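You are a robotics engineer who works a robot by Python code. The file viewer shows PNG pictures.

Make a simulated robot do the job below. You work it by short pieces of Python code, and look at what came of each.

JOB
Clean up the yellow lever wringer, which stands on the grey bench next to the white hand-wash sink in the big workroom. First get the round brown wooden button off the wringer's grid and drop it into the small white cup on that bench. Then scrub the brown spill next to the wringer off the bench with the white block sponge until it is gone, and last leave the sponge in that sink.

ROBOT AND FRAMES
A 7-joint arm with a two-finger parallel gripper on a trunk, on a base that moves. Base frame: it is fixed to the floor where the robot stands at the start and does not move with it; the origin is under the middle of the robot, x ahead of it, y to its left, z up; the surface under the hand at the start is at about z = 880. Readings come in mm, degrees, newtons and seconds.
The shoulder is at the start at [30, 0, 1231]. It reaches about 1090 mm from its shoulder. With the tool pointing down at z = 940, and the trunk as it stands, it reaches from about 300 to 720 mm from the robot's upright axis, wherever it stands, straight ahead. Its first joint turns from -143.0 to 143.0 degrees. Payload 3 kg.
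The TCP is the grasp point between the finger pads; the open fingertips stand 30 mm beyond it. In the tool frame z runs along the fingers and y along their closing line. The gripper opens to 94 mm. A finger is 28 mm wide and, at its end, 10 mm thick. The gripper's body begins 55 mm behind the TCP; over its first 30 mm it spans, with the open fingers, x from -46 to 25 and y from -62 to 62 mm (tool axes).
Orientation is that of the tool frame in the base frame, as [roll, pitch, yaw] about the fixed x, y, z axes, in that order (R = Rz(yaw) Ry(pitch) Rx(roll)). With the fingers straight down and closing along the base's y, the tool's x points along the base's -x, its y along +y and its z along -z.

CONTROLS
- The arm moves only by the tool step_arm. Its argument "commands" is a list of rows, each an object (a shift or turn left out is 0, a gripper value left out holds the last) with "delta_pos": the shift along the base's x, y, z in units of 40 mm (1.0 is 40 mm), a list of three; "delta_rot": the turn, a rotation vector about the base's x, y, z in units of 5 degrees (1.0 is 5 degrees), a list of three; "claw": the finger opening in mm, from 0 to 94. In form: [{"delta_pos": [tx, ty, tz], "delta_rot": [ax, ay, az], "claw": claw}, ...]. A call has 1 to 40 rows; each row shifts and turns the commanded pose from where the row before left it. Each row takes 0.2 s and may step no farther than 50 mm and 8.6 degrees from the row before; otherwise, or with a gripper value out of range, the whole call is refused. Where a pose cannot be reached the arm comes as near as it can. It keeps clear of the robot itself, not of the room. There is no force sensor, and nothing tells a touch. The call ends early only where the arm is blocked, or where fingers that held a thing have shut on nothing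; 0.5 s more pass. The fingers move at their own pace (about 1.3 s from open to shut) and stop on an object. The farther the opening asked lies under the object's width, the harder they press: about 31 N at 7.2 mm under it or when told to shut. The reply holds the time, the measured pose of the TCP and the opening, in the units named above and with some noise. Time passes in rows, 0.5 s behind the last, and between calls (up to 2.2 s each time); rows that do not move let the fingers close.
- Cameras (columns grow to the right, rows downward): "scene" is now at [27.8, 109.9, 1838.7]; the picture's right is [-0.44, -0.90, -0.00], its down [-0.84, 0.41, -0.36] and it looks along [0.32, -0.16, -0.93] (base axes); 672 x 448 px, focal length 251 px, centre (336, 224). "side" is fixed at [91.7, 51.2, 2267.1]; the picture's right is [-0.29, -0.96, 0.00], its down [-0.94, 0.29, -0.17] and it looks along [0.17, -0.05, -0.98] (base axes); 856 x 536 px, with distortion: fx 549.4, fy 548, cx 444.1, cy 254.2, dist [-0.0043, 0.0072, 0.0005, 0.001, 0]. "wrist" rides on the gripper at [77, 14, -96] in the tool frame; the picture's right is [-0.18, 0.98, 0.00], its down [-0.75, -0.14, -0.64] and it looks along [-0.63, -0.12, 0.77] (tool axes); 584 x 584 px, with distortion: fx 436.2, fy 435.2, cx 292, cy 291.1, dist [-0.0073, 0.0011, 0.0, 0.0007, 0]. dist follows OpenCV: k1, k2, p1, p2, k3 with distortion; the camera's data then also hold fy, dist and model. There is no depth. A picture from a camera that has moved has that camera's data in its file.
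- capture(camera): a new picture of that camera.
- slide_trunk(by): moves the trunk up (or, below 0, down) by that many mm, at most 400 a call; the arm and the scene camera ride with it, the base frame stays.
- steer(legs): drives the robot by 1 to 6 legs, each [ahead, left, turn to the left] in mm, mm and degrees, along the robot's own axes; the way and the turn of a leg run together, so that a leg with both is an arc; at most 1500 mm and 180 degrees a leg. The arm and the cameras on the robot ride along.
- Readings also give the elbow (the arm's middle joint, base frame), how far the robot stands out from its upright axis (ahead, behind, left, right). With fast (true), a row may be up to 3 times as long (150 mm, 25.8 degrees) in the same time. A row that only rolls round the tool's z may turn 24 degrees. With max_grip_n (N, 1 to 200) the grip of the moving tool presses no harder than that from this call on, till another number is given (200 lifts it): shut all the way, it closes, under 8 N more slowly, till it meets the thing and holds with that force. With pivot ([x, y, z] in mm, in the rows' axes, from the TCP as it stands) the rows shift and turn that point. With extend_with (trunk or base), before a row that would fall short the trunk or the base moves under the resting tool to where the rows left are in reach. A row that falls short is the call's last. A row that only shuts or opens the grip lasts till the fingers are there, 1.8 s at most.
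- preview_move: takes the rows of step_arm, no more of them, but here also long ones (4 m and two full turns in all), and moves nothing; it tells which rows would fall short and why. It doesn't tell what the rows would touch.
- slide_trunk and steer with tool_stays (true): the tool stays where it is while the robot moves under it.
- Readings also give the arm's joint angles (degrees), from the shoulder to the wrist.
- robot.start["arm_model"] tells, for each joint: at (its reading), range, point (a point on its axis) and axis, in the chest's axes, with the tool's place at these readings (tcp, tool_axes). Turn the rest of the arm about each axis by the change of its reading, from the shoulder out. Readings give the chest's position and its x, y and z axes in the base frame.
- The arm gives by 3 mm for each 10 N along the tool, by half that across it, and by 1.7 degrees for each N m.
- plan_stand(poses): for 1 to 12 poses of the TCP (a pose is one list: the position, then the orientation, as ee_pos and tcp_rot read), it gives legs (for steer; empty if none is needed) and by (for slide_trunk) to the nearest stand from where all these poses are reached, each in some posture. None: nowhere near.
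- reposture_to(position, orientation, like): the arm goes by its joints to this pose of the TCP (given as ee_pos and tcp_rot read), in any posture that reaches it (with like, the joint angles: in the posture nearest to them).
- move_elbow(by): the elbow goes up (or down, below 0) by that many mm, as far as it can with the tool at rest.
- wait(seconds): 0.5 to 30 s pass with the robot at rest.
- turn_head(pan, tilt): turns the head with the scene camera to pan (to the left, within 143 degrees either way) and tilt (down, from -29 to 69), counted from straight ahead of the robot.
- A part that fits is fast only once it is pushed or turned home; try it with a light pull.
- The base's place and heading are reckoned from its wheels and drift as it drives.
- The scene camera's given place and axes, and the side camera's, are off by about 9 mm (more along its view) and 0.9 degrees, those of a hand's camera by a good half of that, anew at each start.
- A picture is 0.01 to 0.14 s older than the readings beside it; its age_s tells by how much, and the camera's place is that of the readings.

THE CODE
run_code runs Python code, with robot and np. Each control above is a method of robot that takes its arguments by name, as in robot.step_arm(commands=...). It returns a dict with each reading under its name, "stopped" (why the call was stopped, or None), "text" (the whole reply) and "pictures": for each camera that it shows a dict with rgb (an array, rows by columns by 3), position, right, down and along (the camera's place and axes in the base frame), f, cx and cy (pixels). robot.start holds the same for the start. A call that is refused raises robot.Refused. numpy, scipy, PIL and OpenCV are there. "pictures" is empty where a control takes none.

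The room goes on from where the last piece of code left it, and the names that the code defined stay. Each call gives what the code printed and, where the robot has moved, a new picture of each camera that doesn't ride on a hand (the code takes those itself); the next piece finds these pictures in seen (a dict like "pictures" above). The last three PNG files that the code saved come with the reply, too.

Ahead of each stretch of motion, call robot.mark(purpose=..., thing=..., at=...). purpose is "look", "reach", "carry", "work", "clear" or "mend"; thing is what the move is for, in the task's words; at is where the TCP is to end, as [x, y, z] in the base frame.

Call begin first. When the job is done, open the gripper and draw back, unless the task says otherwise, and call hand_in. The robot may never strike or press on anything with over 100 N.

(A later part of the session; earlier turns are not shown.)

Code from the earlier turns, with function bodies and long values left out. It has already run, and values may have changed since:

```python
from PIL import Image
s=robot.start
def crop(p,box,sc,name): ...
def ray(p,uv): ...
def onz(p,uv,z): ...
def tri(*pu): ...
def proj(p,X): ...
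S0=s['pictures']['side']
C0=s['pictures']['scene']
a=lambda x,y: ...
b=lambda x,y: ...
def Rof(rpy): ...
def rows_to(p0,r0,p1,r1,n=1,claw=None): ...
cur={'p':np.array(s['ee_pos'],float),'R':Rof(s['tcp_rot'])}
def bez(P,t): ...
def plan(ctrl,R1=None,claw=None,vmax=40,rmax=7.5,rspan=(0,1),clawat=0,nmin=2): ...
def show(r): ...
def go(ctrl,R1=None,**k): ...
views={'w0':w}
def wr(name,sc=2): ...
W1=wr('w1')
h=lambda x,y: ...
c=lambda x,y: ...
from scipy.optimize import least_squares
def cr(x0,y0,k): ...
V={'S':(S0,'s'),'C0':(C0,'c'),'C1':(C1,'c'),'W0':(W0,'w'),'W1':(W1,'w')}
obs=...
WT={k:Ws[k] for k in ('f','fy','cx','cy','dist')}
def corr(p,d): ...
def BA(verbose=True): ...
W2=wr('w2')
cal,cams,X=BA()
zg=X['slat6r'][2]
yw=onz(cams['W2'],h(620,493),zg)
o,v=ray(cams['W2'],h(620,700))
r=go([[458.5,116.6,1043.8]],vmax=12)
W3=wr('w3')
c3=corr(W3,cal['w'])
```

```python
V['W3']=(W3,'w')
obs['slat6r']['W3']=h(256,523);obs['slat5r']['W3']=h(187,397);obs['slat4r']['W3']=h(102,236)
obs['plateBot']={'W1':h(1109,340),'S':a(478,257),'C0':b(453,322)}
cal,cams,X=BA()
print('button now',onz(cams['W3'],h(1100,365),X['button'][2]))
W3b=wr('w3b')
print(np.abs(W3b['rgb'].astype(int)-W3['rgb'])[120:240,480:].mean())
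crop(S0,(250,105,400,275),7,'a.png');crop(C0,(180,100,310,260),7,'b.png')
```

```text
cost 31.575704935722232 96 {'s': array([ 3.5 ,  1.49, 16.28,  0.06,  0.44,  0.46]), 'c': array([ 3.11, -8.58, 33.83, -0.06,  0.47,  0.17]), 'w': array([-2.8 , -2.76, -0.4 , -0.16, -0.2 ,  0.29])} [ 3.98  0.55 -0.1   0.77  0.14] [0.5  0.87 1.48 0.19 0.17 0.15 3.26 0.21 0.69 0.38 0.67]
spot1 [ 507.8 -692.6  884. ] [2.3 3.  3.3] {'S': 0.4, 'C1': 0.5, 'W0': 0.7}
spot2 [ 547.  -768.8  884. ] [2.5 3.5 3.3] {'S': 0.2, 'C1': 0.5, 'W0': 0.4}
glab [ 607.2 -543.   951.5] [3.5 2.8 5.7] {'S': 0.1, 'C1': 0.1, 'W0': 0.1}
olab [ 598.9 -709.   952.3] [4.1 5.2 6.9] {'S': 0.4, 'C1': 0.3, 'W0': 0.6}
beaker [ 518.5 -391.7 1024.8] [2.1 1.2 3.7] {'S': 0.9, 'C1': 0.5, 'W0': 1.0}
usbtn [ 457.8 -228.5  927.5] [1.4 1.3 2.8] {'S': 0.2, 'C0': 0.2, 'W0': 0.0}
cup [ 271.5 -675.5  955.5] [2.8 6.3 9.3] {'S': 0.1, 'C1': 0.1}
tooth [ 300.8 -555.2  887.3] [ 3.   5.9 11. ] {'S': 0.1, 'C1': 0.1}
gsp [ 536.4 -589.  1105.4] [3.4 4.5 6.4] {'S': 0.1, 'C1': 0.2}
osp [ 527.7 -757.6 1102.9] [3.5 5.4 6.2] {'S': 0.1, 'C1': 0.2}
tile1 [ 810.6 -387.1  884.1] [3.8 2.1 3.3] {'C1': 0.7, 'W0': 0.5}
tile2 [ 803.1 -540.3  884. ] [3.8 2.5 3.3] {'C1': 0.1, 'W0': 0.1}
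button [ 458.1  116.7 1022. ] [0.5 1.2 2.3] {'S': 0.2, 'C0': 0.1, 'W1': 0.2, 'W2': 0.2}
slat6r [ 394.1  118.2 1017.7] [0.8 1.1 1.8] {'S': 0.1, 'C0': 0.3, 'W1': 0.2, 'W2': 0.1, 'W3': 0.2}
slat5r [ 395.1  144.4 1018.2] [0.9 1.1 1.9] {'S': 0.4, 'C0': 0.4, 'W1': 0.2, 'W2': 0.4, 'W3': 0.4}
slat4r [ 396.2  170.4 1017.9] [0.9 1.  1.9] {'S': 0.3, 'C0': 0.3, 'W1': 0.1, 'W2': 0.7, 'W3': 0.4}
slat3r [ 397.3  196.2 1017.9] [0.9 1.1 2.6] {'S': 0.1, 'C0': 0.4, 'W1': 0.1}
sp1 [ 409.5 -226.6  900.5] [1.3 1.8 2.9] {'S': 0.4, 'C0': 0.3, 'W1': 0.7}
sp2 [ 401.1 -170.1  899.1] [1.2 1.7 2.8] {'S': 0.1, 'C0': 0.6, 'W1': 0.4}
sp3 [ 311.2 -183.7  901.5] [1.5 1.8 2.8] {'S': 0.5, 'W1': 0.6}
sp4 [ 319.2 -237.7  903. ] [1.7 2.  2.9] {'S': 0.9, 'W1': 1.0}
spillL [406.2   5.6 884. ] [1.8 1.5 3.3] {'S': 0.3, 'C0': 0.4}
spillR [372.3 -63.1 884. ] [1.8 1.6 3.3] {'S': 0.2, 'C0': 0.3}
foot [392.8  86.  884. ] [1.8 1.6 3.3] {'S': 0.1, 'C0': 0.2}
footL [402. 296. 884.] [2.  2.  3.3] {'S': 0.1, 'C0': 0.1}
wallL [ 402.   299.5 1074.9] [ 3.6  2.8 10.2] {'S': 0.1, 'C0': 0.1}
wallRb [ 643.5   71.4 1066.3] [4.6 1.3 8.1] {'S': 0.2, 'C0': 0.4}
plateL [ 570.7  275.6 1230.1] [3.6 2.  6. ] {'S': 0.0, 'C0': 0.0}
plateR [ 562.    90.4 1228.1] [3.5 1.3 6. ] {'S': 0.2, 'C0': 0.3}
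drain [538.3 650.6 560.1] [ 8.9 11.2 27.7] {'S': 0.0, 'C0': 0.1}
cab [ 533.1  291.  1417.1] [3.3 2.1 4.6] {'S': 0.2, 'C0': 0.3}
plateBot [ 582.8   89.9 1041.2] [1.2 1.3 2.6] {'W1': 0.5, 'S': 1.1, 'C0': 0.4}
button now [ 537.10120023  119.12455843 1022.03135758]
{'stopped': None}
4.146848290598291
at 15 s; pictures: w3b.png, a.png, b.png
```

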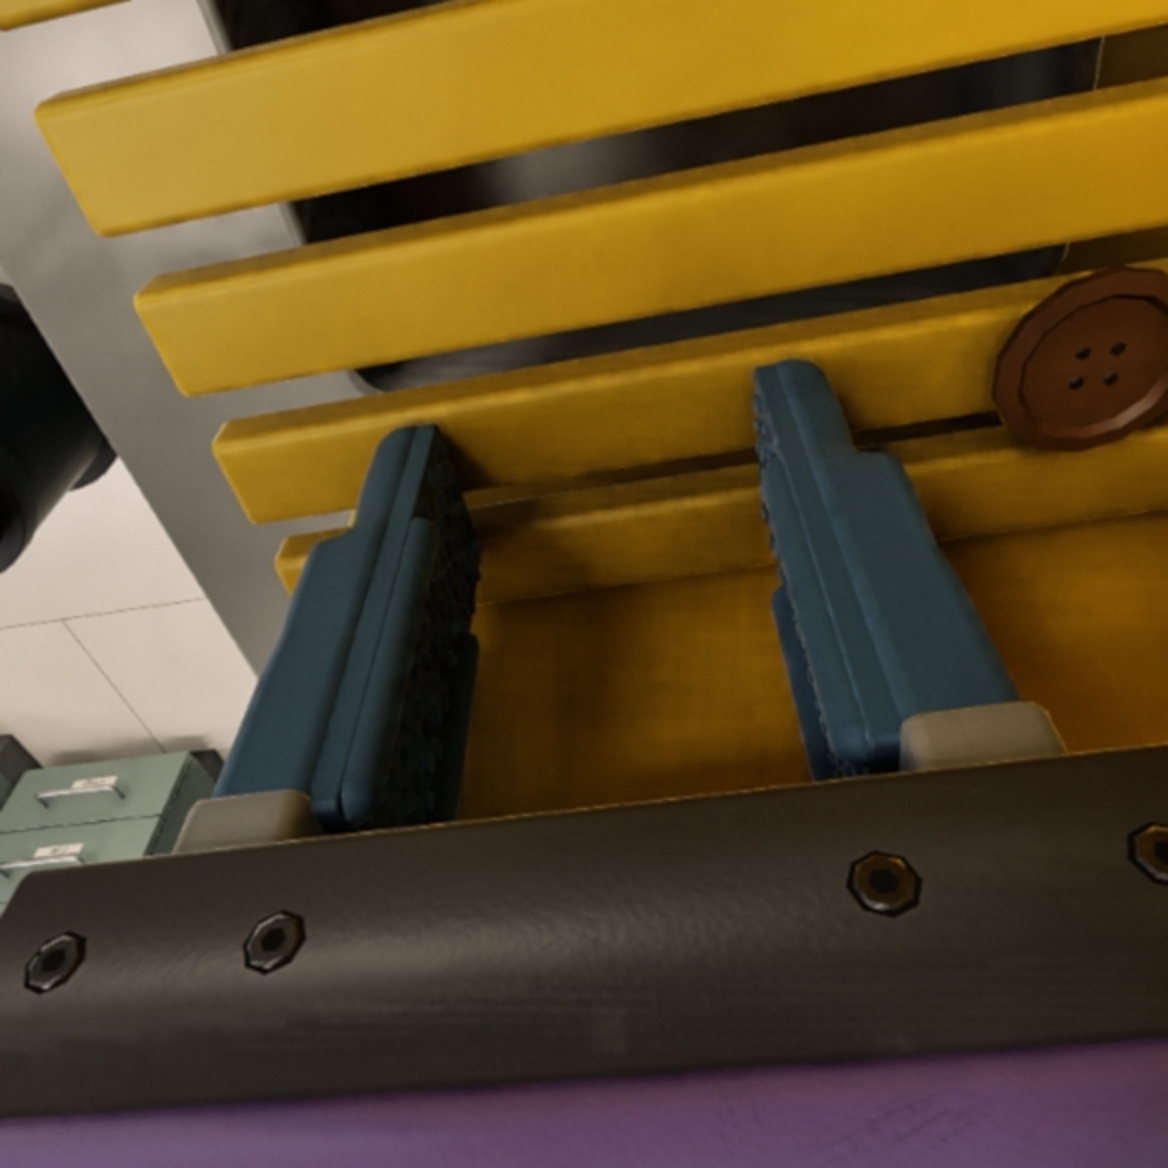

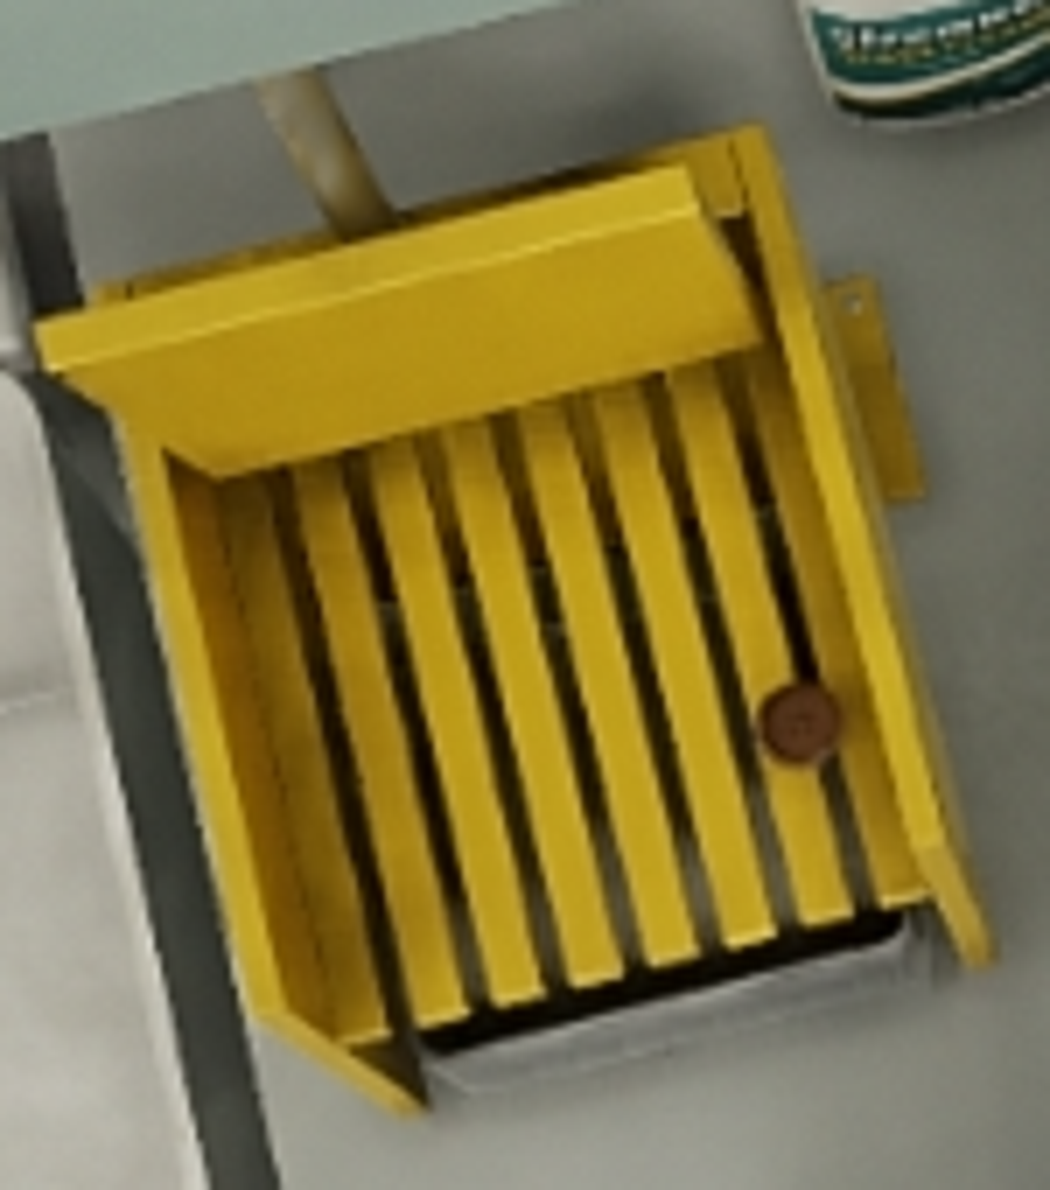

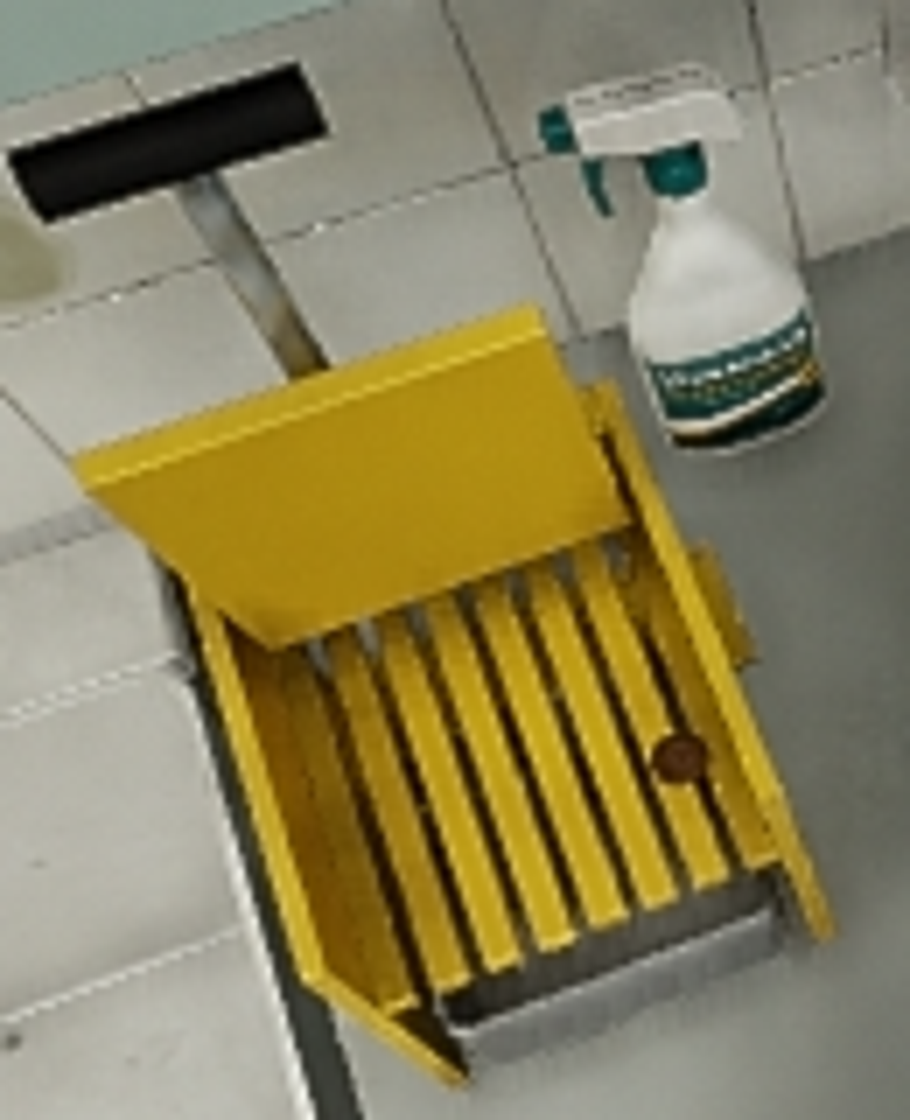

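```python
from PIL import ImageDraw
F=cr(250,105,7);G=cr(180,100,7)
print('plate front top R',tri((cams['S'],F(698,205)),(cams['C0'],G(548,334))),'L',tri((cams['S'],F(52,372)),(cams['C0'],G(88,491))))
def overlay(cam,rgb,p,R,box,k,name):
    im=Image.fromarray(rgb).crop(box);im=im.resize((im.width*k,im.height*k),Image.BICUBIC);d=ImageDraw.Draw(im)
    def poly(P,col):
        uv=(proj(cam,p+R.apply(P))-box[:2]+.5)*k;d.line([tuple(u) for u in uv],fill=col,width=1)
    for z,col in ((-55,'red'),(-85,'orange'),(-115,'yellow'),(-175,'lime')):
        poly([[-46,-62,z],[-46,62,z],[25,62,z],[25,-62,z],[-46,-62,z]],col)
    poly([[-14,47,30],[-14,57,30],[14,57,30],[14,47,30],[-14,47,30]],'cyan')
    im.save(name)
overlay(cams['S'],S0['rgb'],np.array(s['ee_pos']),Rof(s['tcp_rot']),(560,0,720,150),7,'a.png')
overlay(cams['C0'],C0['rgb'],np.array(s['ee_pos']),Rof(s['tcp_rot']),(400,0,500,135),8,'b.png')
overlay(cams['S'],seen['side']['rgb'],np.array(r['ee_pos']),Rof(r['tcp_rot']),(250,105,400,275),7,'c.png')
wt=corr(WT,cal['w'])
for u in [(436,424),(385,437),(352,530),(312,547),(283,630),(215,797),(195,803),(822,368),(856,450),(895,455),(1020,700),(1050,708)]:
    o,v=ray(wt,h(*u));print(u,(o+v*(13.5-o[0])/v[0]).round(1))
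```

```text
plate front top R (array([ 552.7,   90.8, 1223.1]), [0.1, 0.1]) L (array([ 558.3,  276. , 1226.2]), [0.3, 0.3])
(436, 424) [ 13.5 -25.8  30.2]
(385, 437) [ 13.5 -34.2  28.8]
(352, 530) [ 13.5 -34.4   3.5]
(312, 547) [ 13.5 -39.7   0.9]
(283, 630) [ 13.5 -39.2 -16. ]
(215, 797) [ 13.5 -39.6 -40.9]
(195, 803) [ 13.5 -41.6 -41.3]
(822, 368) [13.5 35.3 26.8]
(856, 450) [13.5 34.9  3.5]
(895, 455) [13.5 39.2  0.9]
(1020, 700) [ 13.5  39.2 -41. ]
(1050, 708) [ 13.5  41.3 -42.3]
at 15 s; pictures: a.png, b.png, c.png
```

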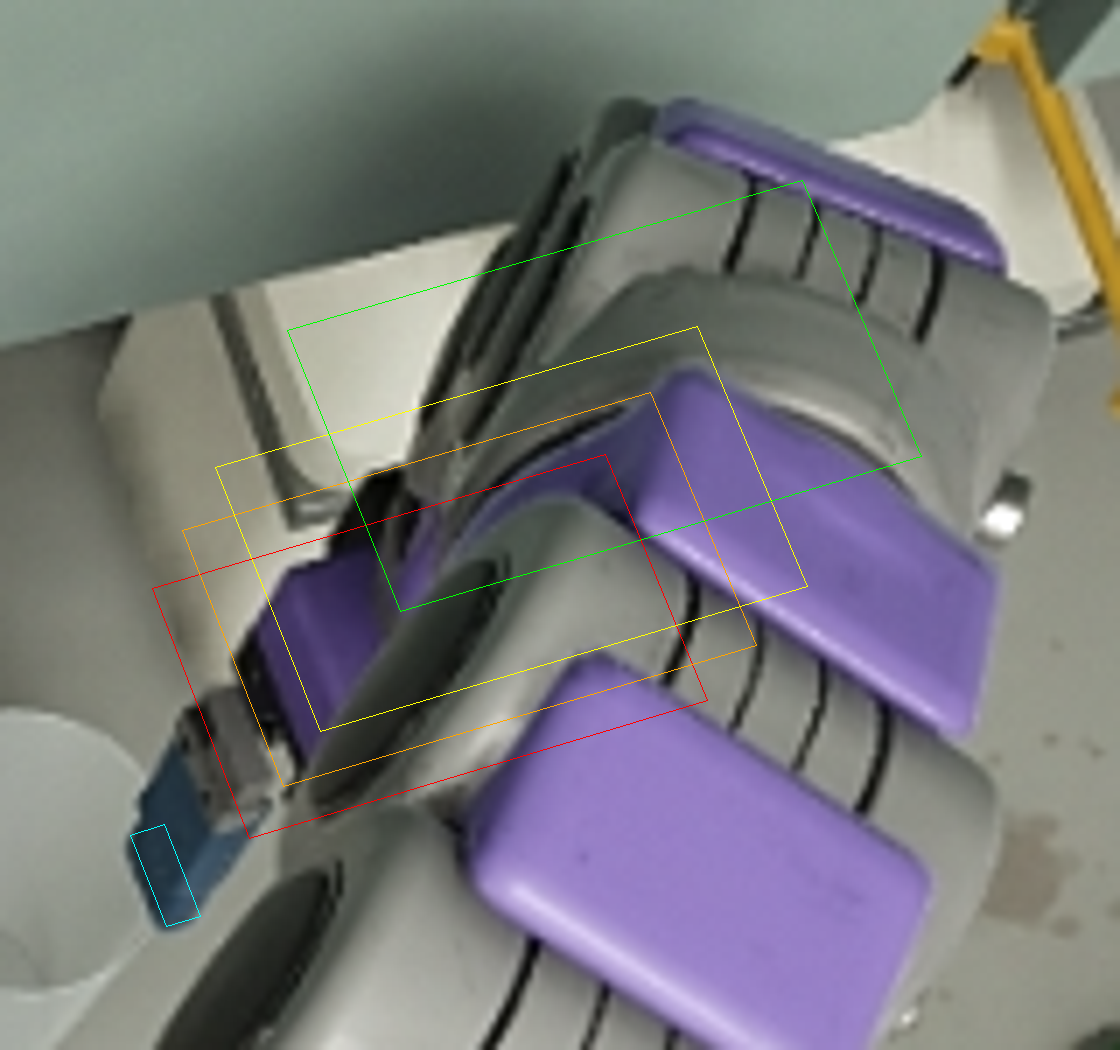

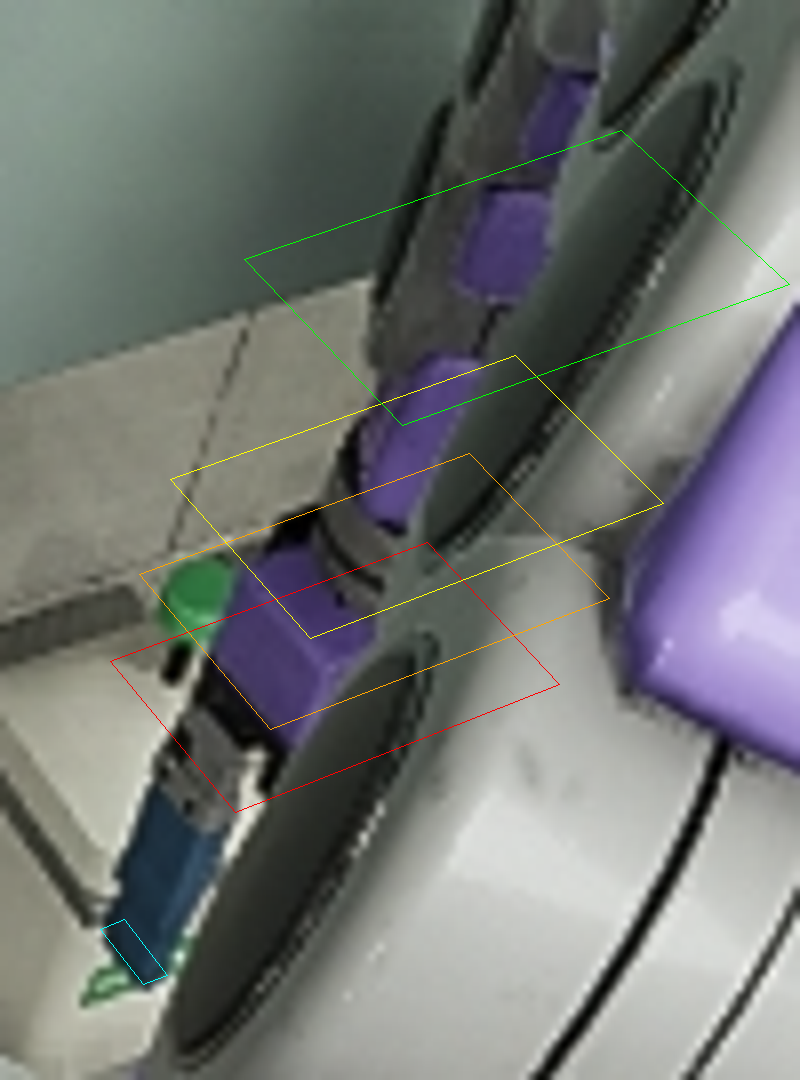

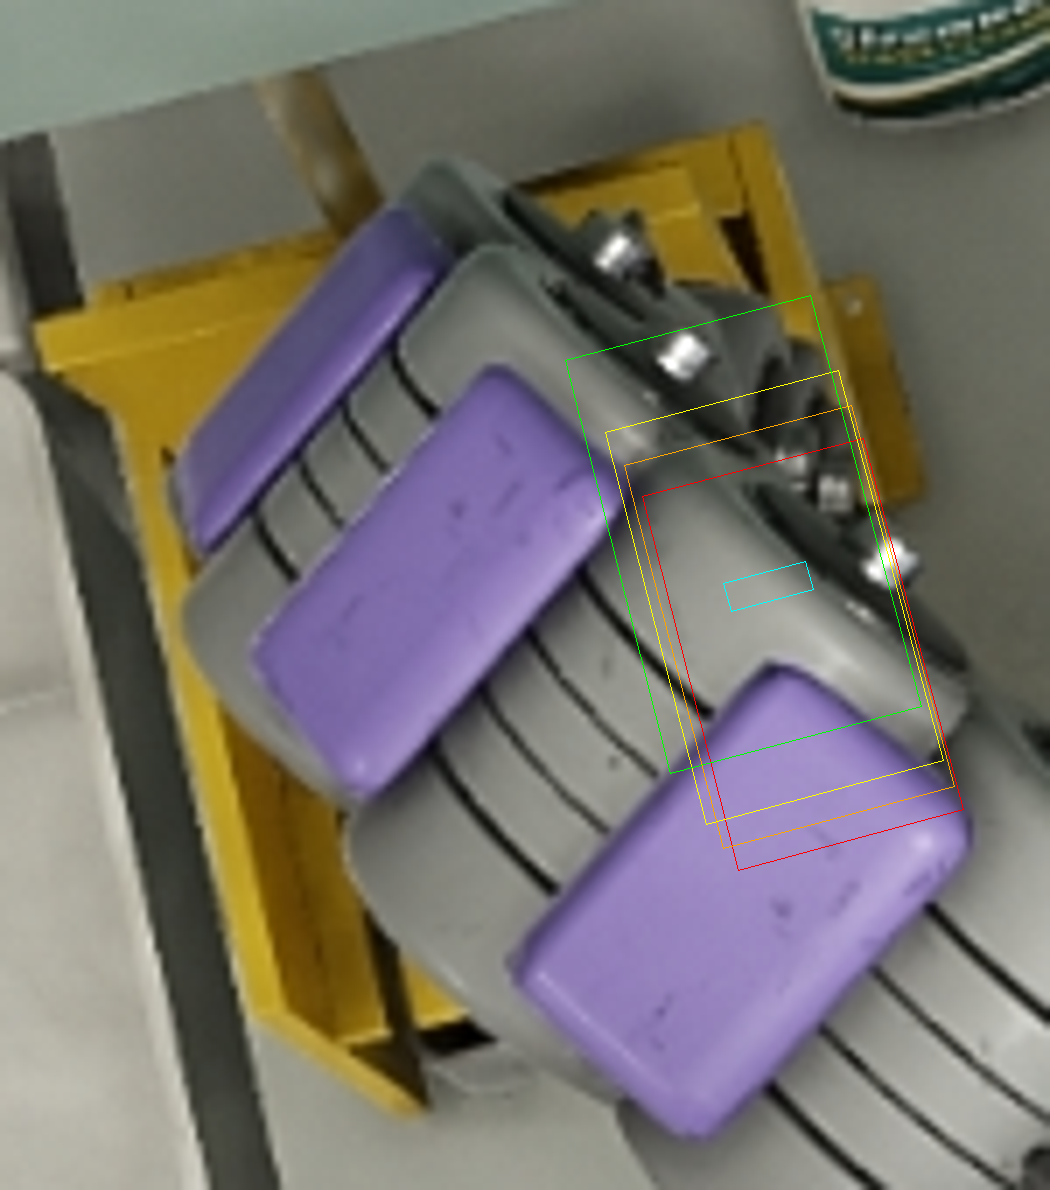

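```python
def path(pts,claws=None,**kw):
    Q=np.vstack([cur['p'],np.array(pts,float)]);rows=[{'delta_pos':(d/40).tolist()} for d in np.diff(Q,axis=0)]
    for i,v in (claws or {}).items(): rows[i]['claw']=v
    r=robot.step_arm(commands=rows,**kw);show(r);cur['p']=Q[-1]
    print('err',np.round(np.array(r['ee_pos'])-Q[-1],1));return r
robot.mark(purpose='mend',thing='round brown wooden button',at=[482,120,1054])
r=path([[458.5,116.6,1052],[460,117,1060],[466,118,1064],[474,119.5,1064],[480.5,120.5,1062],[483,121,1058],[483,121,1054],[483,121,1051.5],[483,121,1049.6]],{2:94})
W4=wr('w4')
```

```text
{'t': 17.4, 'ee_pos': [481.3, 122.6, 1054.9], 'tcp_rot': [180.0, 0.2, 88.0], 'finger_gap': 93.7, 'joint angles': [-4.1, 16.9, -17.1, 26.9, 53.3, 8.8, 73.7], 'elbow': [393.8, 148.6, 1496.4], 'chest position': [2.3, 1.8, 1316.2], 'stopped': None}
err [-1.7  1.6  5.3]
{'stopped': None}
at 18 s; pictures: scene, side, w4.png
```

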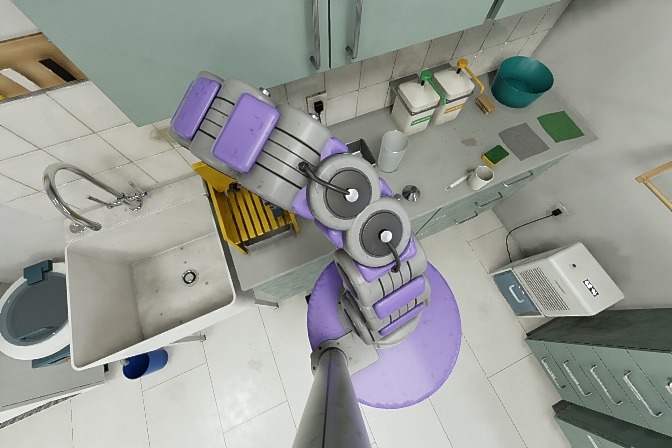

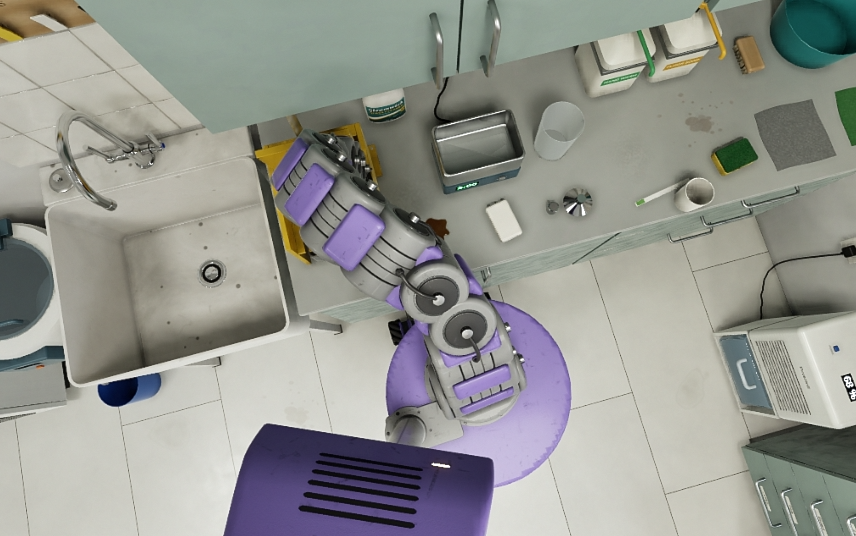

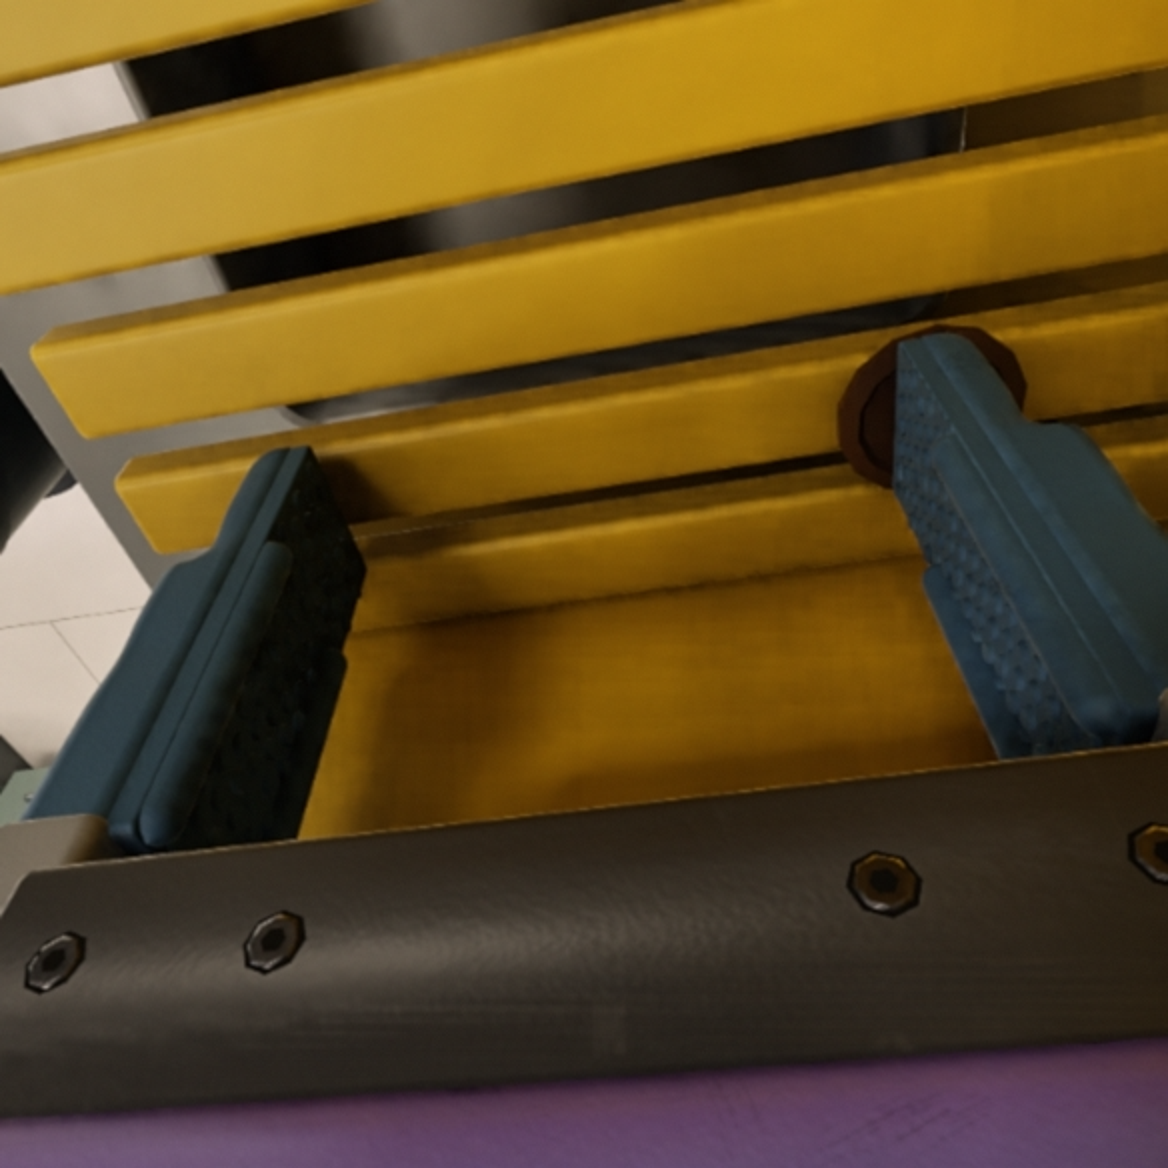

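```python
robot.mark(purpose='mend',thing='round brown wooden button',at=[421,124,1055])
r=go([[421,123.3,1050.4]],vmax=11)
W5=wr('w5')
```

```text
{'t': 19.8, 'ee_pos': [418.4, 124.1, 1053.9], 'tcp_rot': [179.8, 0.0, 88.1], 'finger_gap': 94.2, 'joint angles': [-15.1, 15.8, -6.8, 31.2, 54.0, 3.7, 63.8], 'elbow': [375.8, 143.5, 1513.3], 'chest position': [2.4, 1.8, 1316.1], 'stopped': None}
n 9 err [-2.6  0.8  3.5]
{'stopped': None}
at 20 s; pictures: scene, side, w5.png
```

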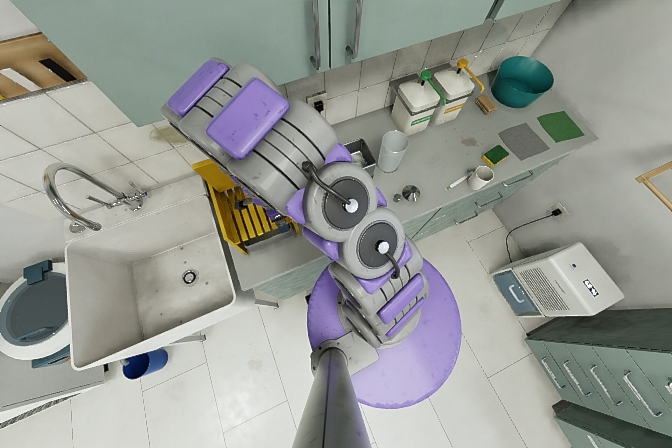

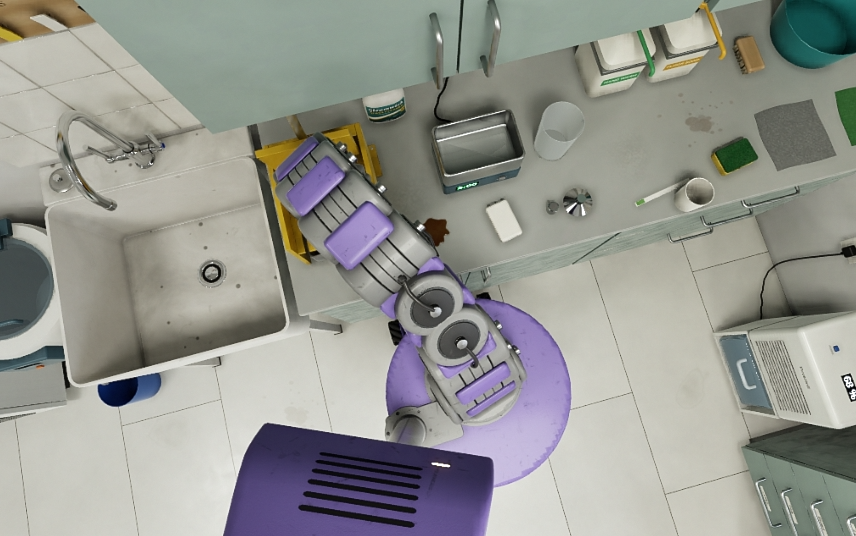

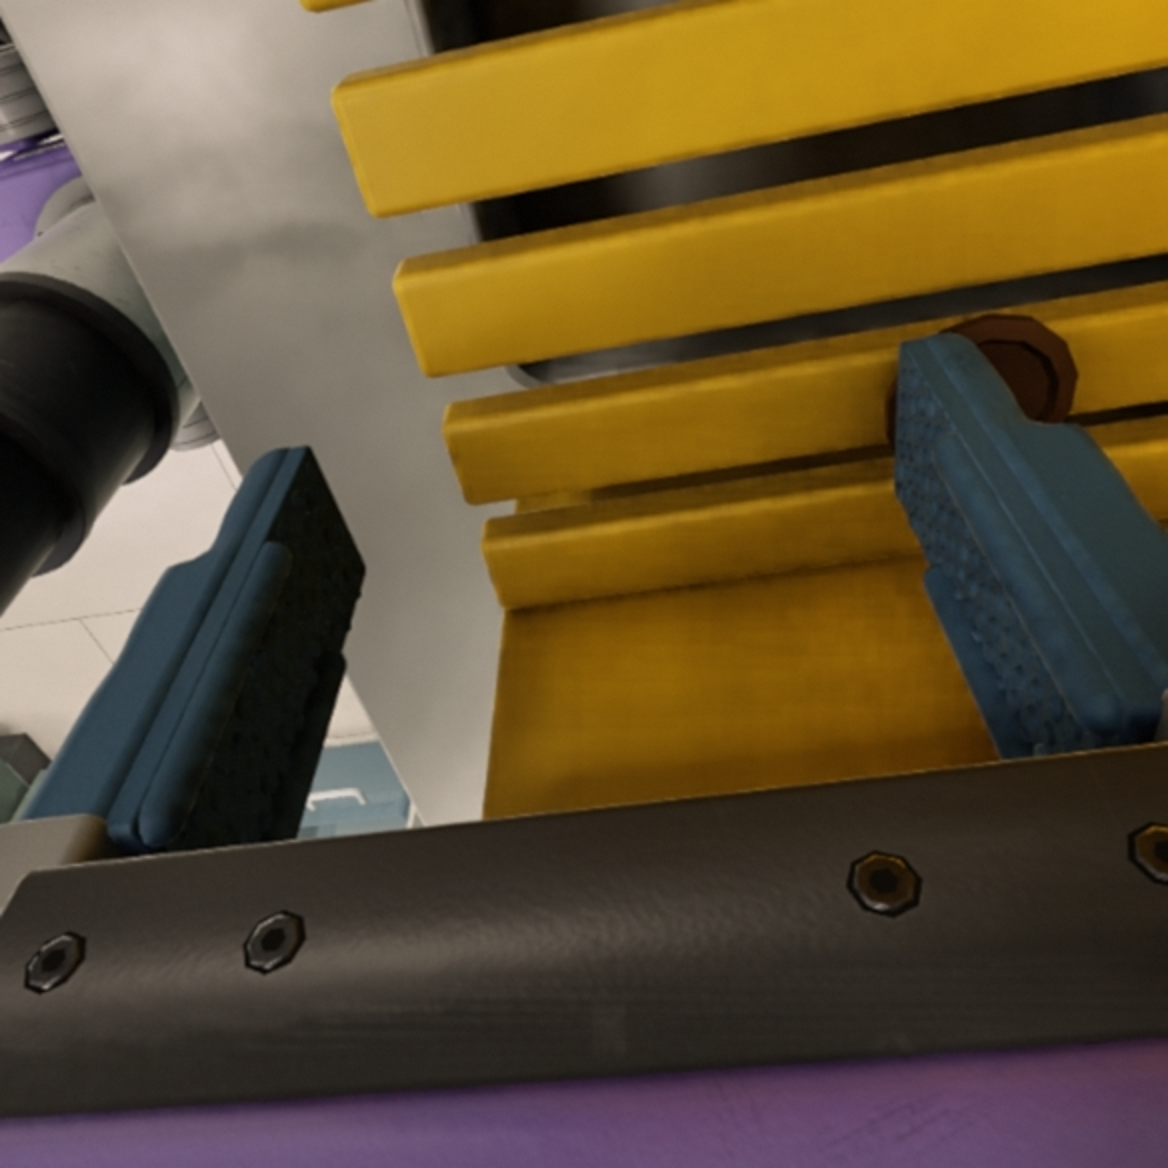

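```python
c5=corr(W5,cal['w'])
e=np.array([onz(c5,h(*u),1022) for u in [(887,415),(1077,378),(985,314),(1030,318),(945,330),(1066,418)]])
sol=least_squares(lambda q:np.linalg.norm(e[:,:2]-q,axis=1)-14.6,[481,121]);print(sol.x,sol.fun.round(1))
bx,by=sol.x;assert abs(bx-481)<4 and abs(by-121)<4
robot.mark(purpose='reach',thing='round brown wooden button',at=[480,float(by),1049.5])
y=by-.8
r=path([[421,123.3,1056],[424,123,1062],[436,122.5,1066],[452,y,1066],[467,y,1065],[477,y,1062],[481,y,1057],[481,y,1052],[481,y,1048.8],[481,y,1046.8]],{2:52})
W6=wr('w6')
```

```text
[482.69569228 120.30051704] [ 0.6  0.2  0.3 -0.4  0.4  0.9]
{'t': 22.2, 'ee_pos': [478.7, 119.1, 1050.3], 'tcp_rot': [-179.9, 0.1, 87.9], 'finger_gap': 52.4, 'joint angles': [-3.5, 17.0, -17.9, 26.9, 55.9, 8.8, 71.8], 'elbow': [392.6, 149.1, 1495.5], 'chest position': [3.1, 1.4, 1316.7], 'stopped': None}
err [-2.3 -0.4  3.5]
{'stopped': None}
at 22 s; pictures: scene, side, w6.png
```

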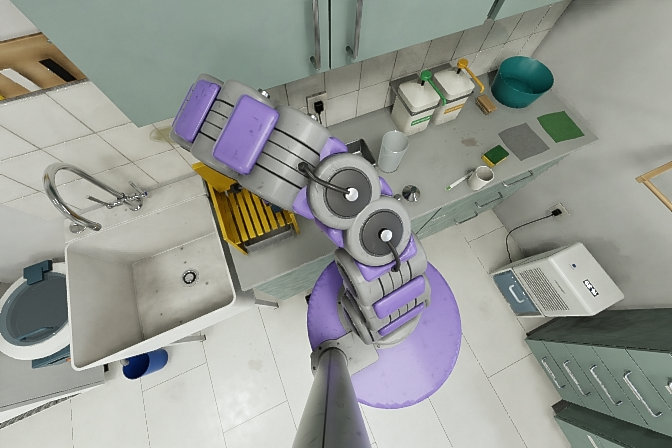

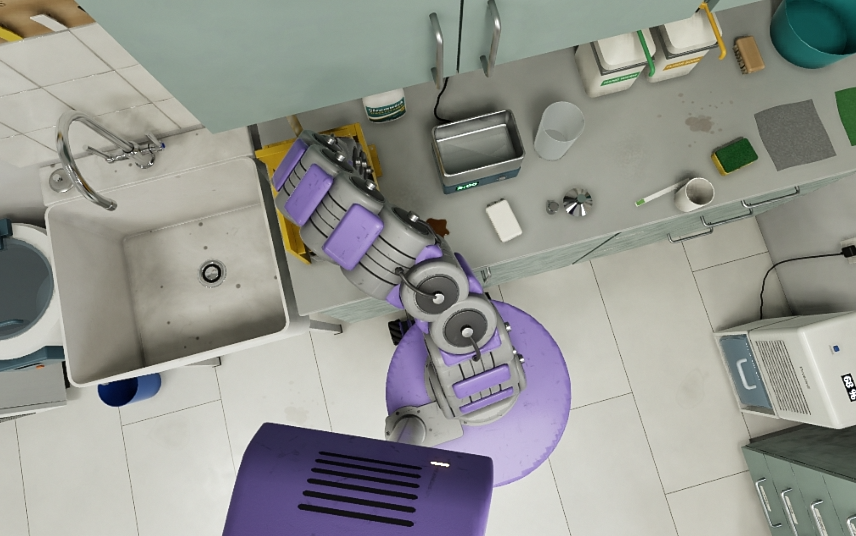

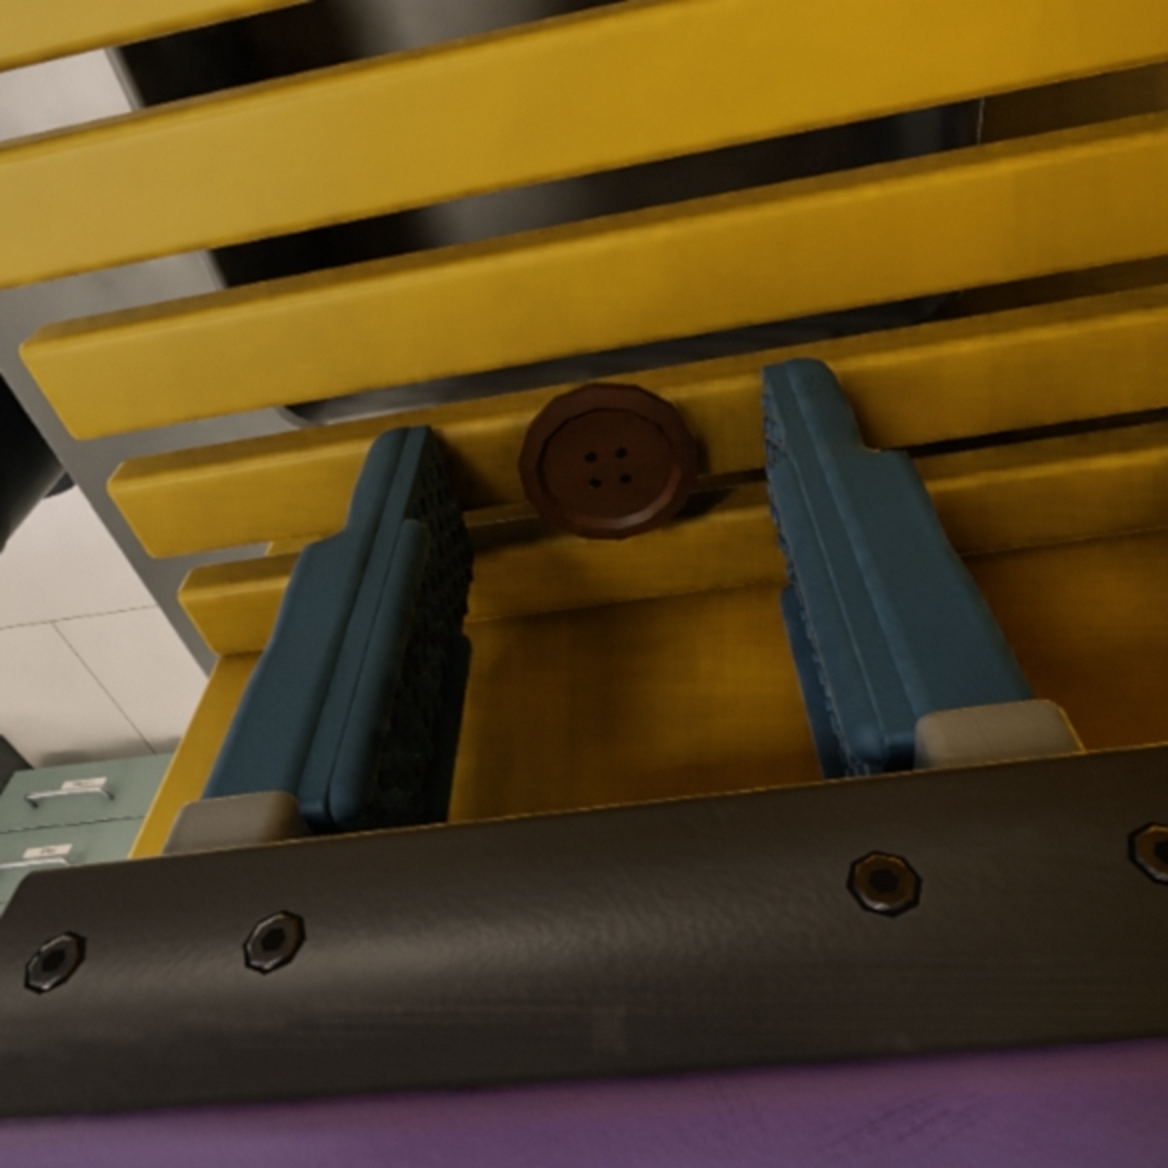

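```python
r=robot.step_arm(commands=[{'claw':0}],max_grip_n=15);show(r)
W7=wr('w7')
```

```text
{'t': 26.2, 'ee_pos': [478.5, 119.9, 1049.8], 'tcp_rot': [179.9, 0.1, 88.2], 'finger_gap': 28.7, 'joint angles': [-3.6, 17.0, -17.8, 27.0, 55.9, 8.7, 71.6], 'elbow': [394.5, 149.2, 1496.1], 'chest position': [1.6, 0.4, 1315.2], 'stopped': None}
{'stopped': None}
at 26 s; pictures: scene, side, w7.png
```

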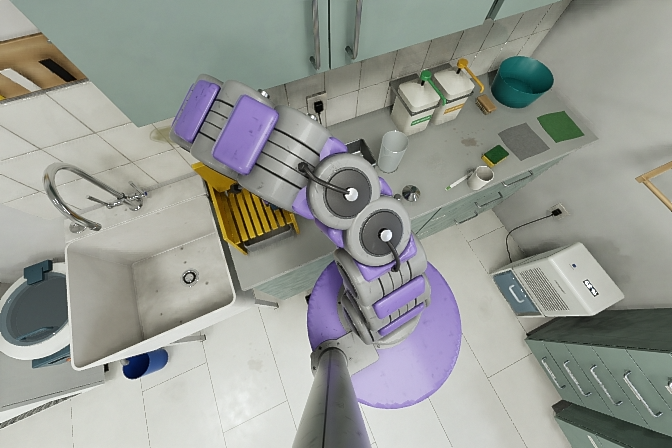

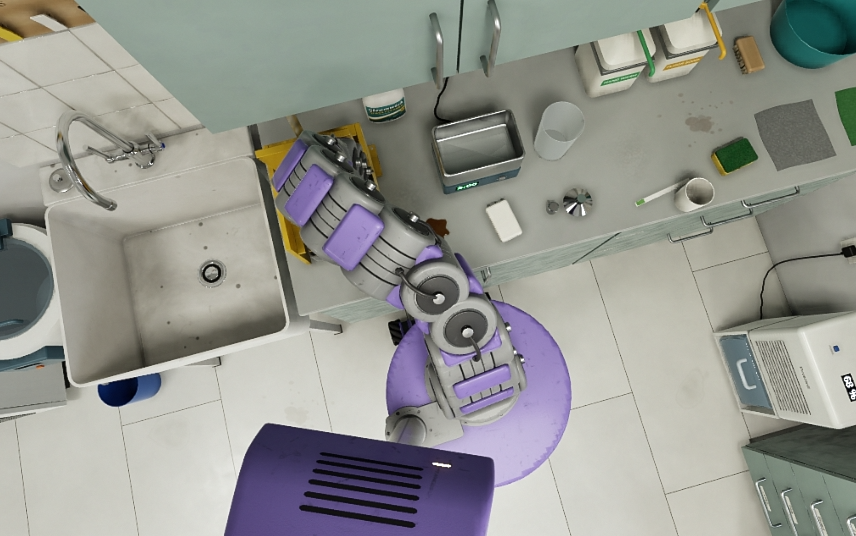

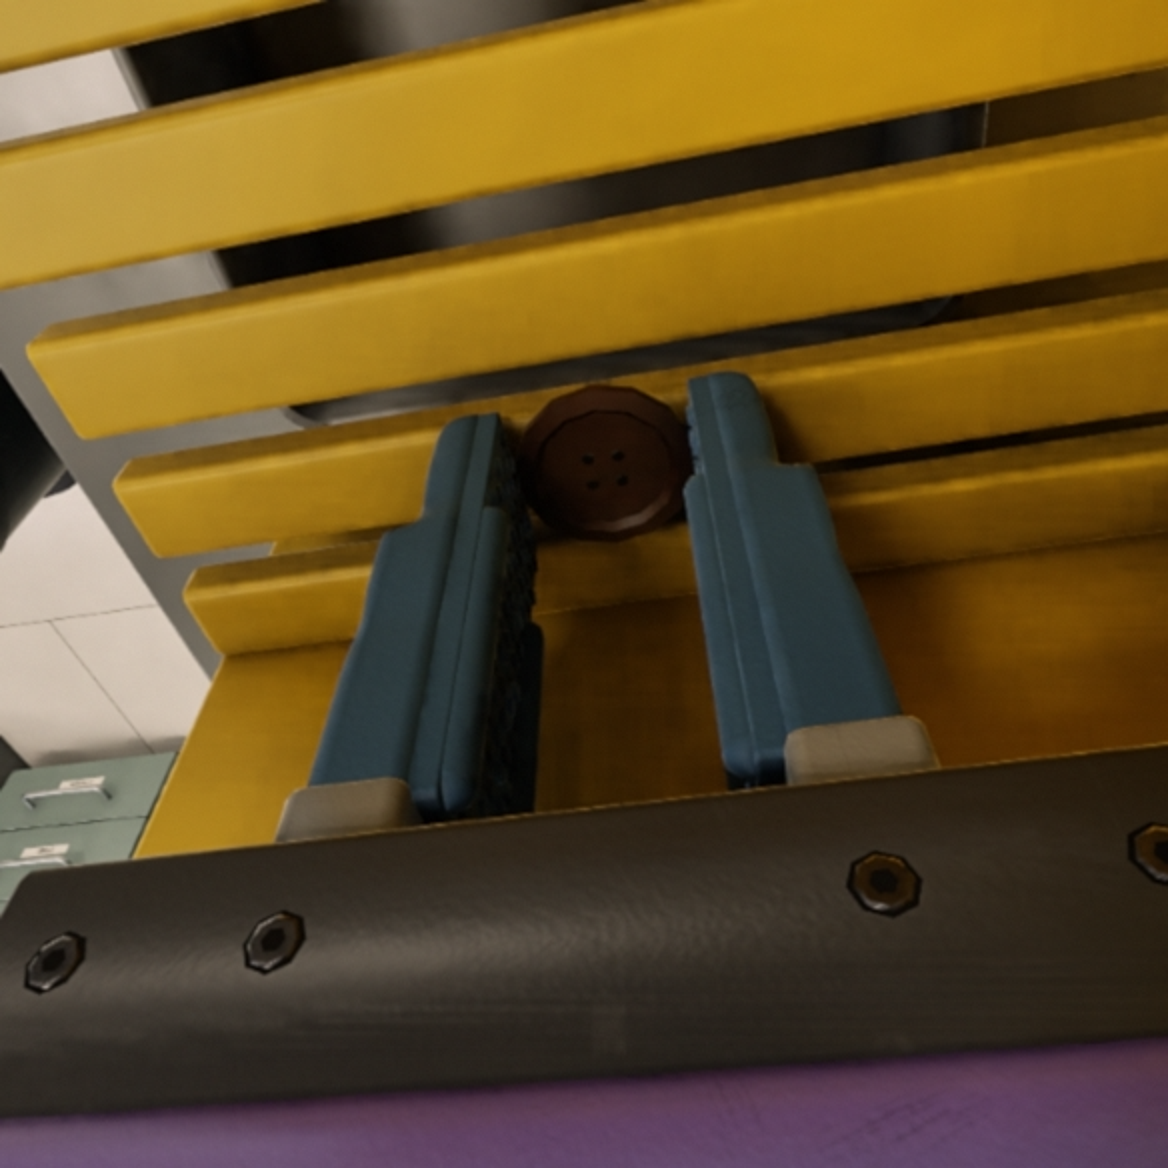

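```python
ctrl=[[475,126,1150],[405,160,1190],[370,-50,1150],[335,-450,1110],[277,-655,1065]]
rows,Q,_=plan(ctrl,vmax=42)
print(Q[:10].round())
ok=all(q[2]-30>1092 for q in Q if 55<q[1]<108)
pv=robot.preview_move(commands=rows+[{'delta_pos':[-5/40,-28/40,-70/40]}])['text'];print(ok,pv)
if ok and 'every row' in pv:
    robot.mark(purpose='carry',thing='round brown wooden button',at=[277,-655,1065])
    r=go(ctrl,vmax=42)
    W8=wr('w8')
```

```text
[[ 481.  120. 1047.]
 [ 480.  120. 1056.]
 [ 476.  122. 1080.]
 [ 462.  121. 1115.]
 [ 440.  100. 1141.]
 [ 422.   64. 1150.]
 [ 408.   24. 1152.]
 [ 397.  -16. 1151.]
 [ 387.  -56. 1149.]
 [ 379.  -97. 1145.]]
True every row is in reach
{'t': 34.6, 'ee_pos': [272.8, -657.7, 1067.9], 'tcp_rot': [-179.8, 0.0, 88.1], 'finger_gap': 28.7, 'joint angles': [82.1, 28.5, -8.7, 5.1, 1.2, 24.6, 26.8], 'elbow': [184.1, -465.5, 1407.8], 'chest position': [2.0, -4.8, 1315.0], 'stopped': None}
n 24 err [-4.2 -2.7  2.9]
{'stopped': None}
at 35 s; pictures: scene, side, w8.png
```

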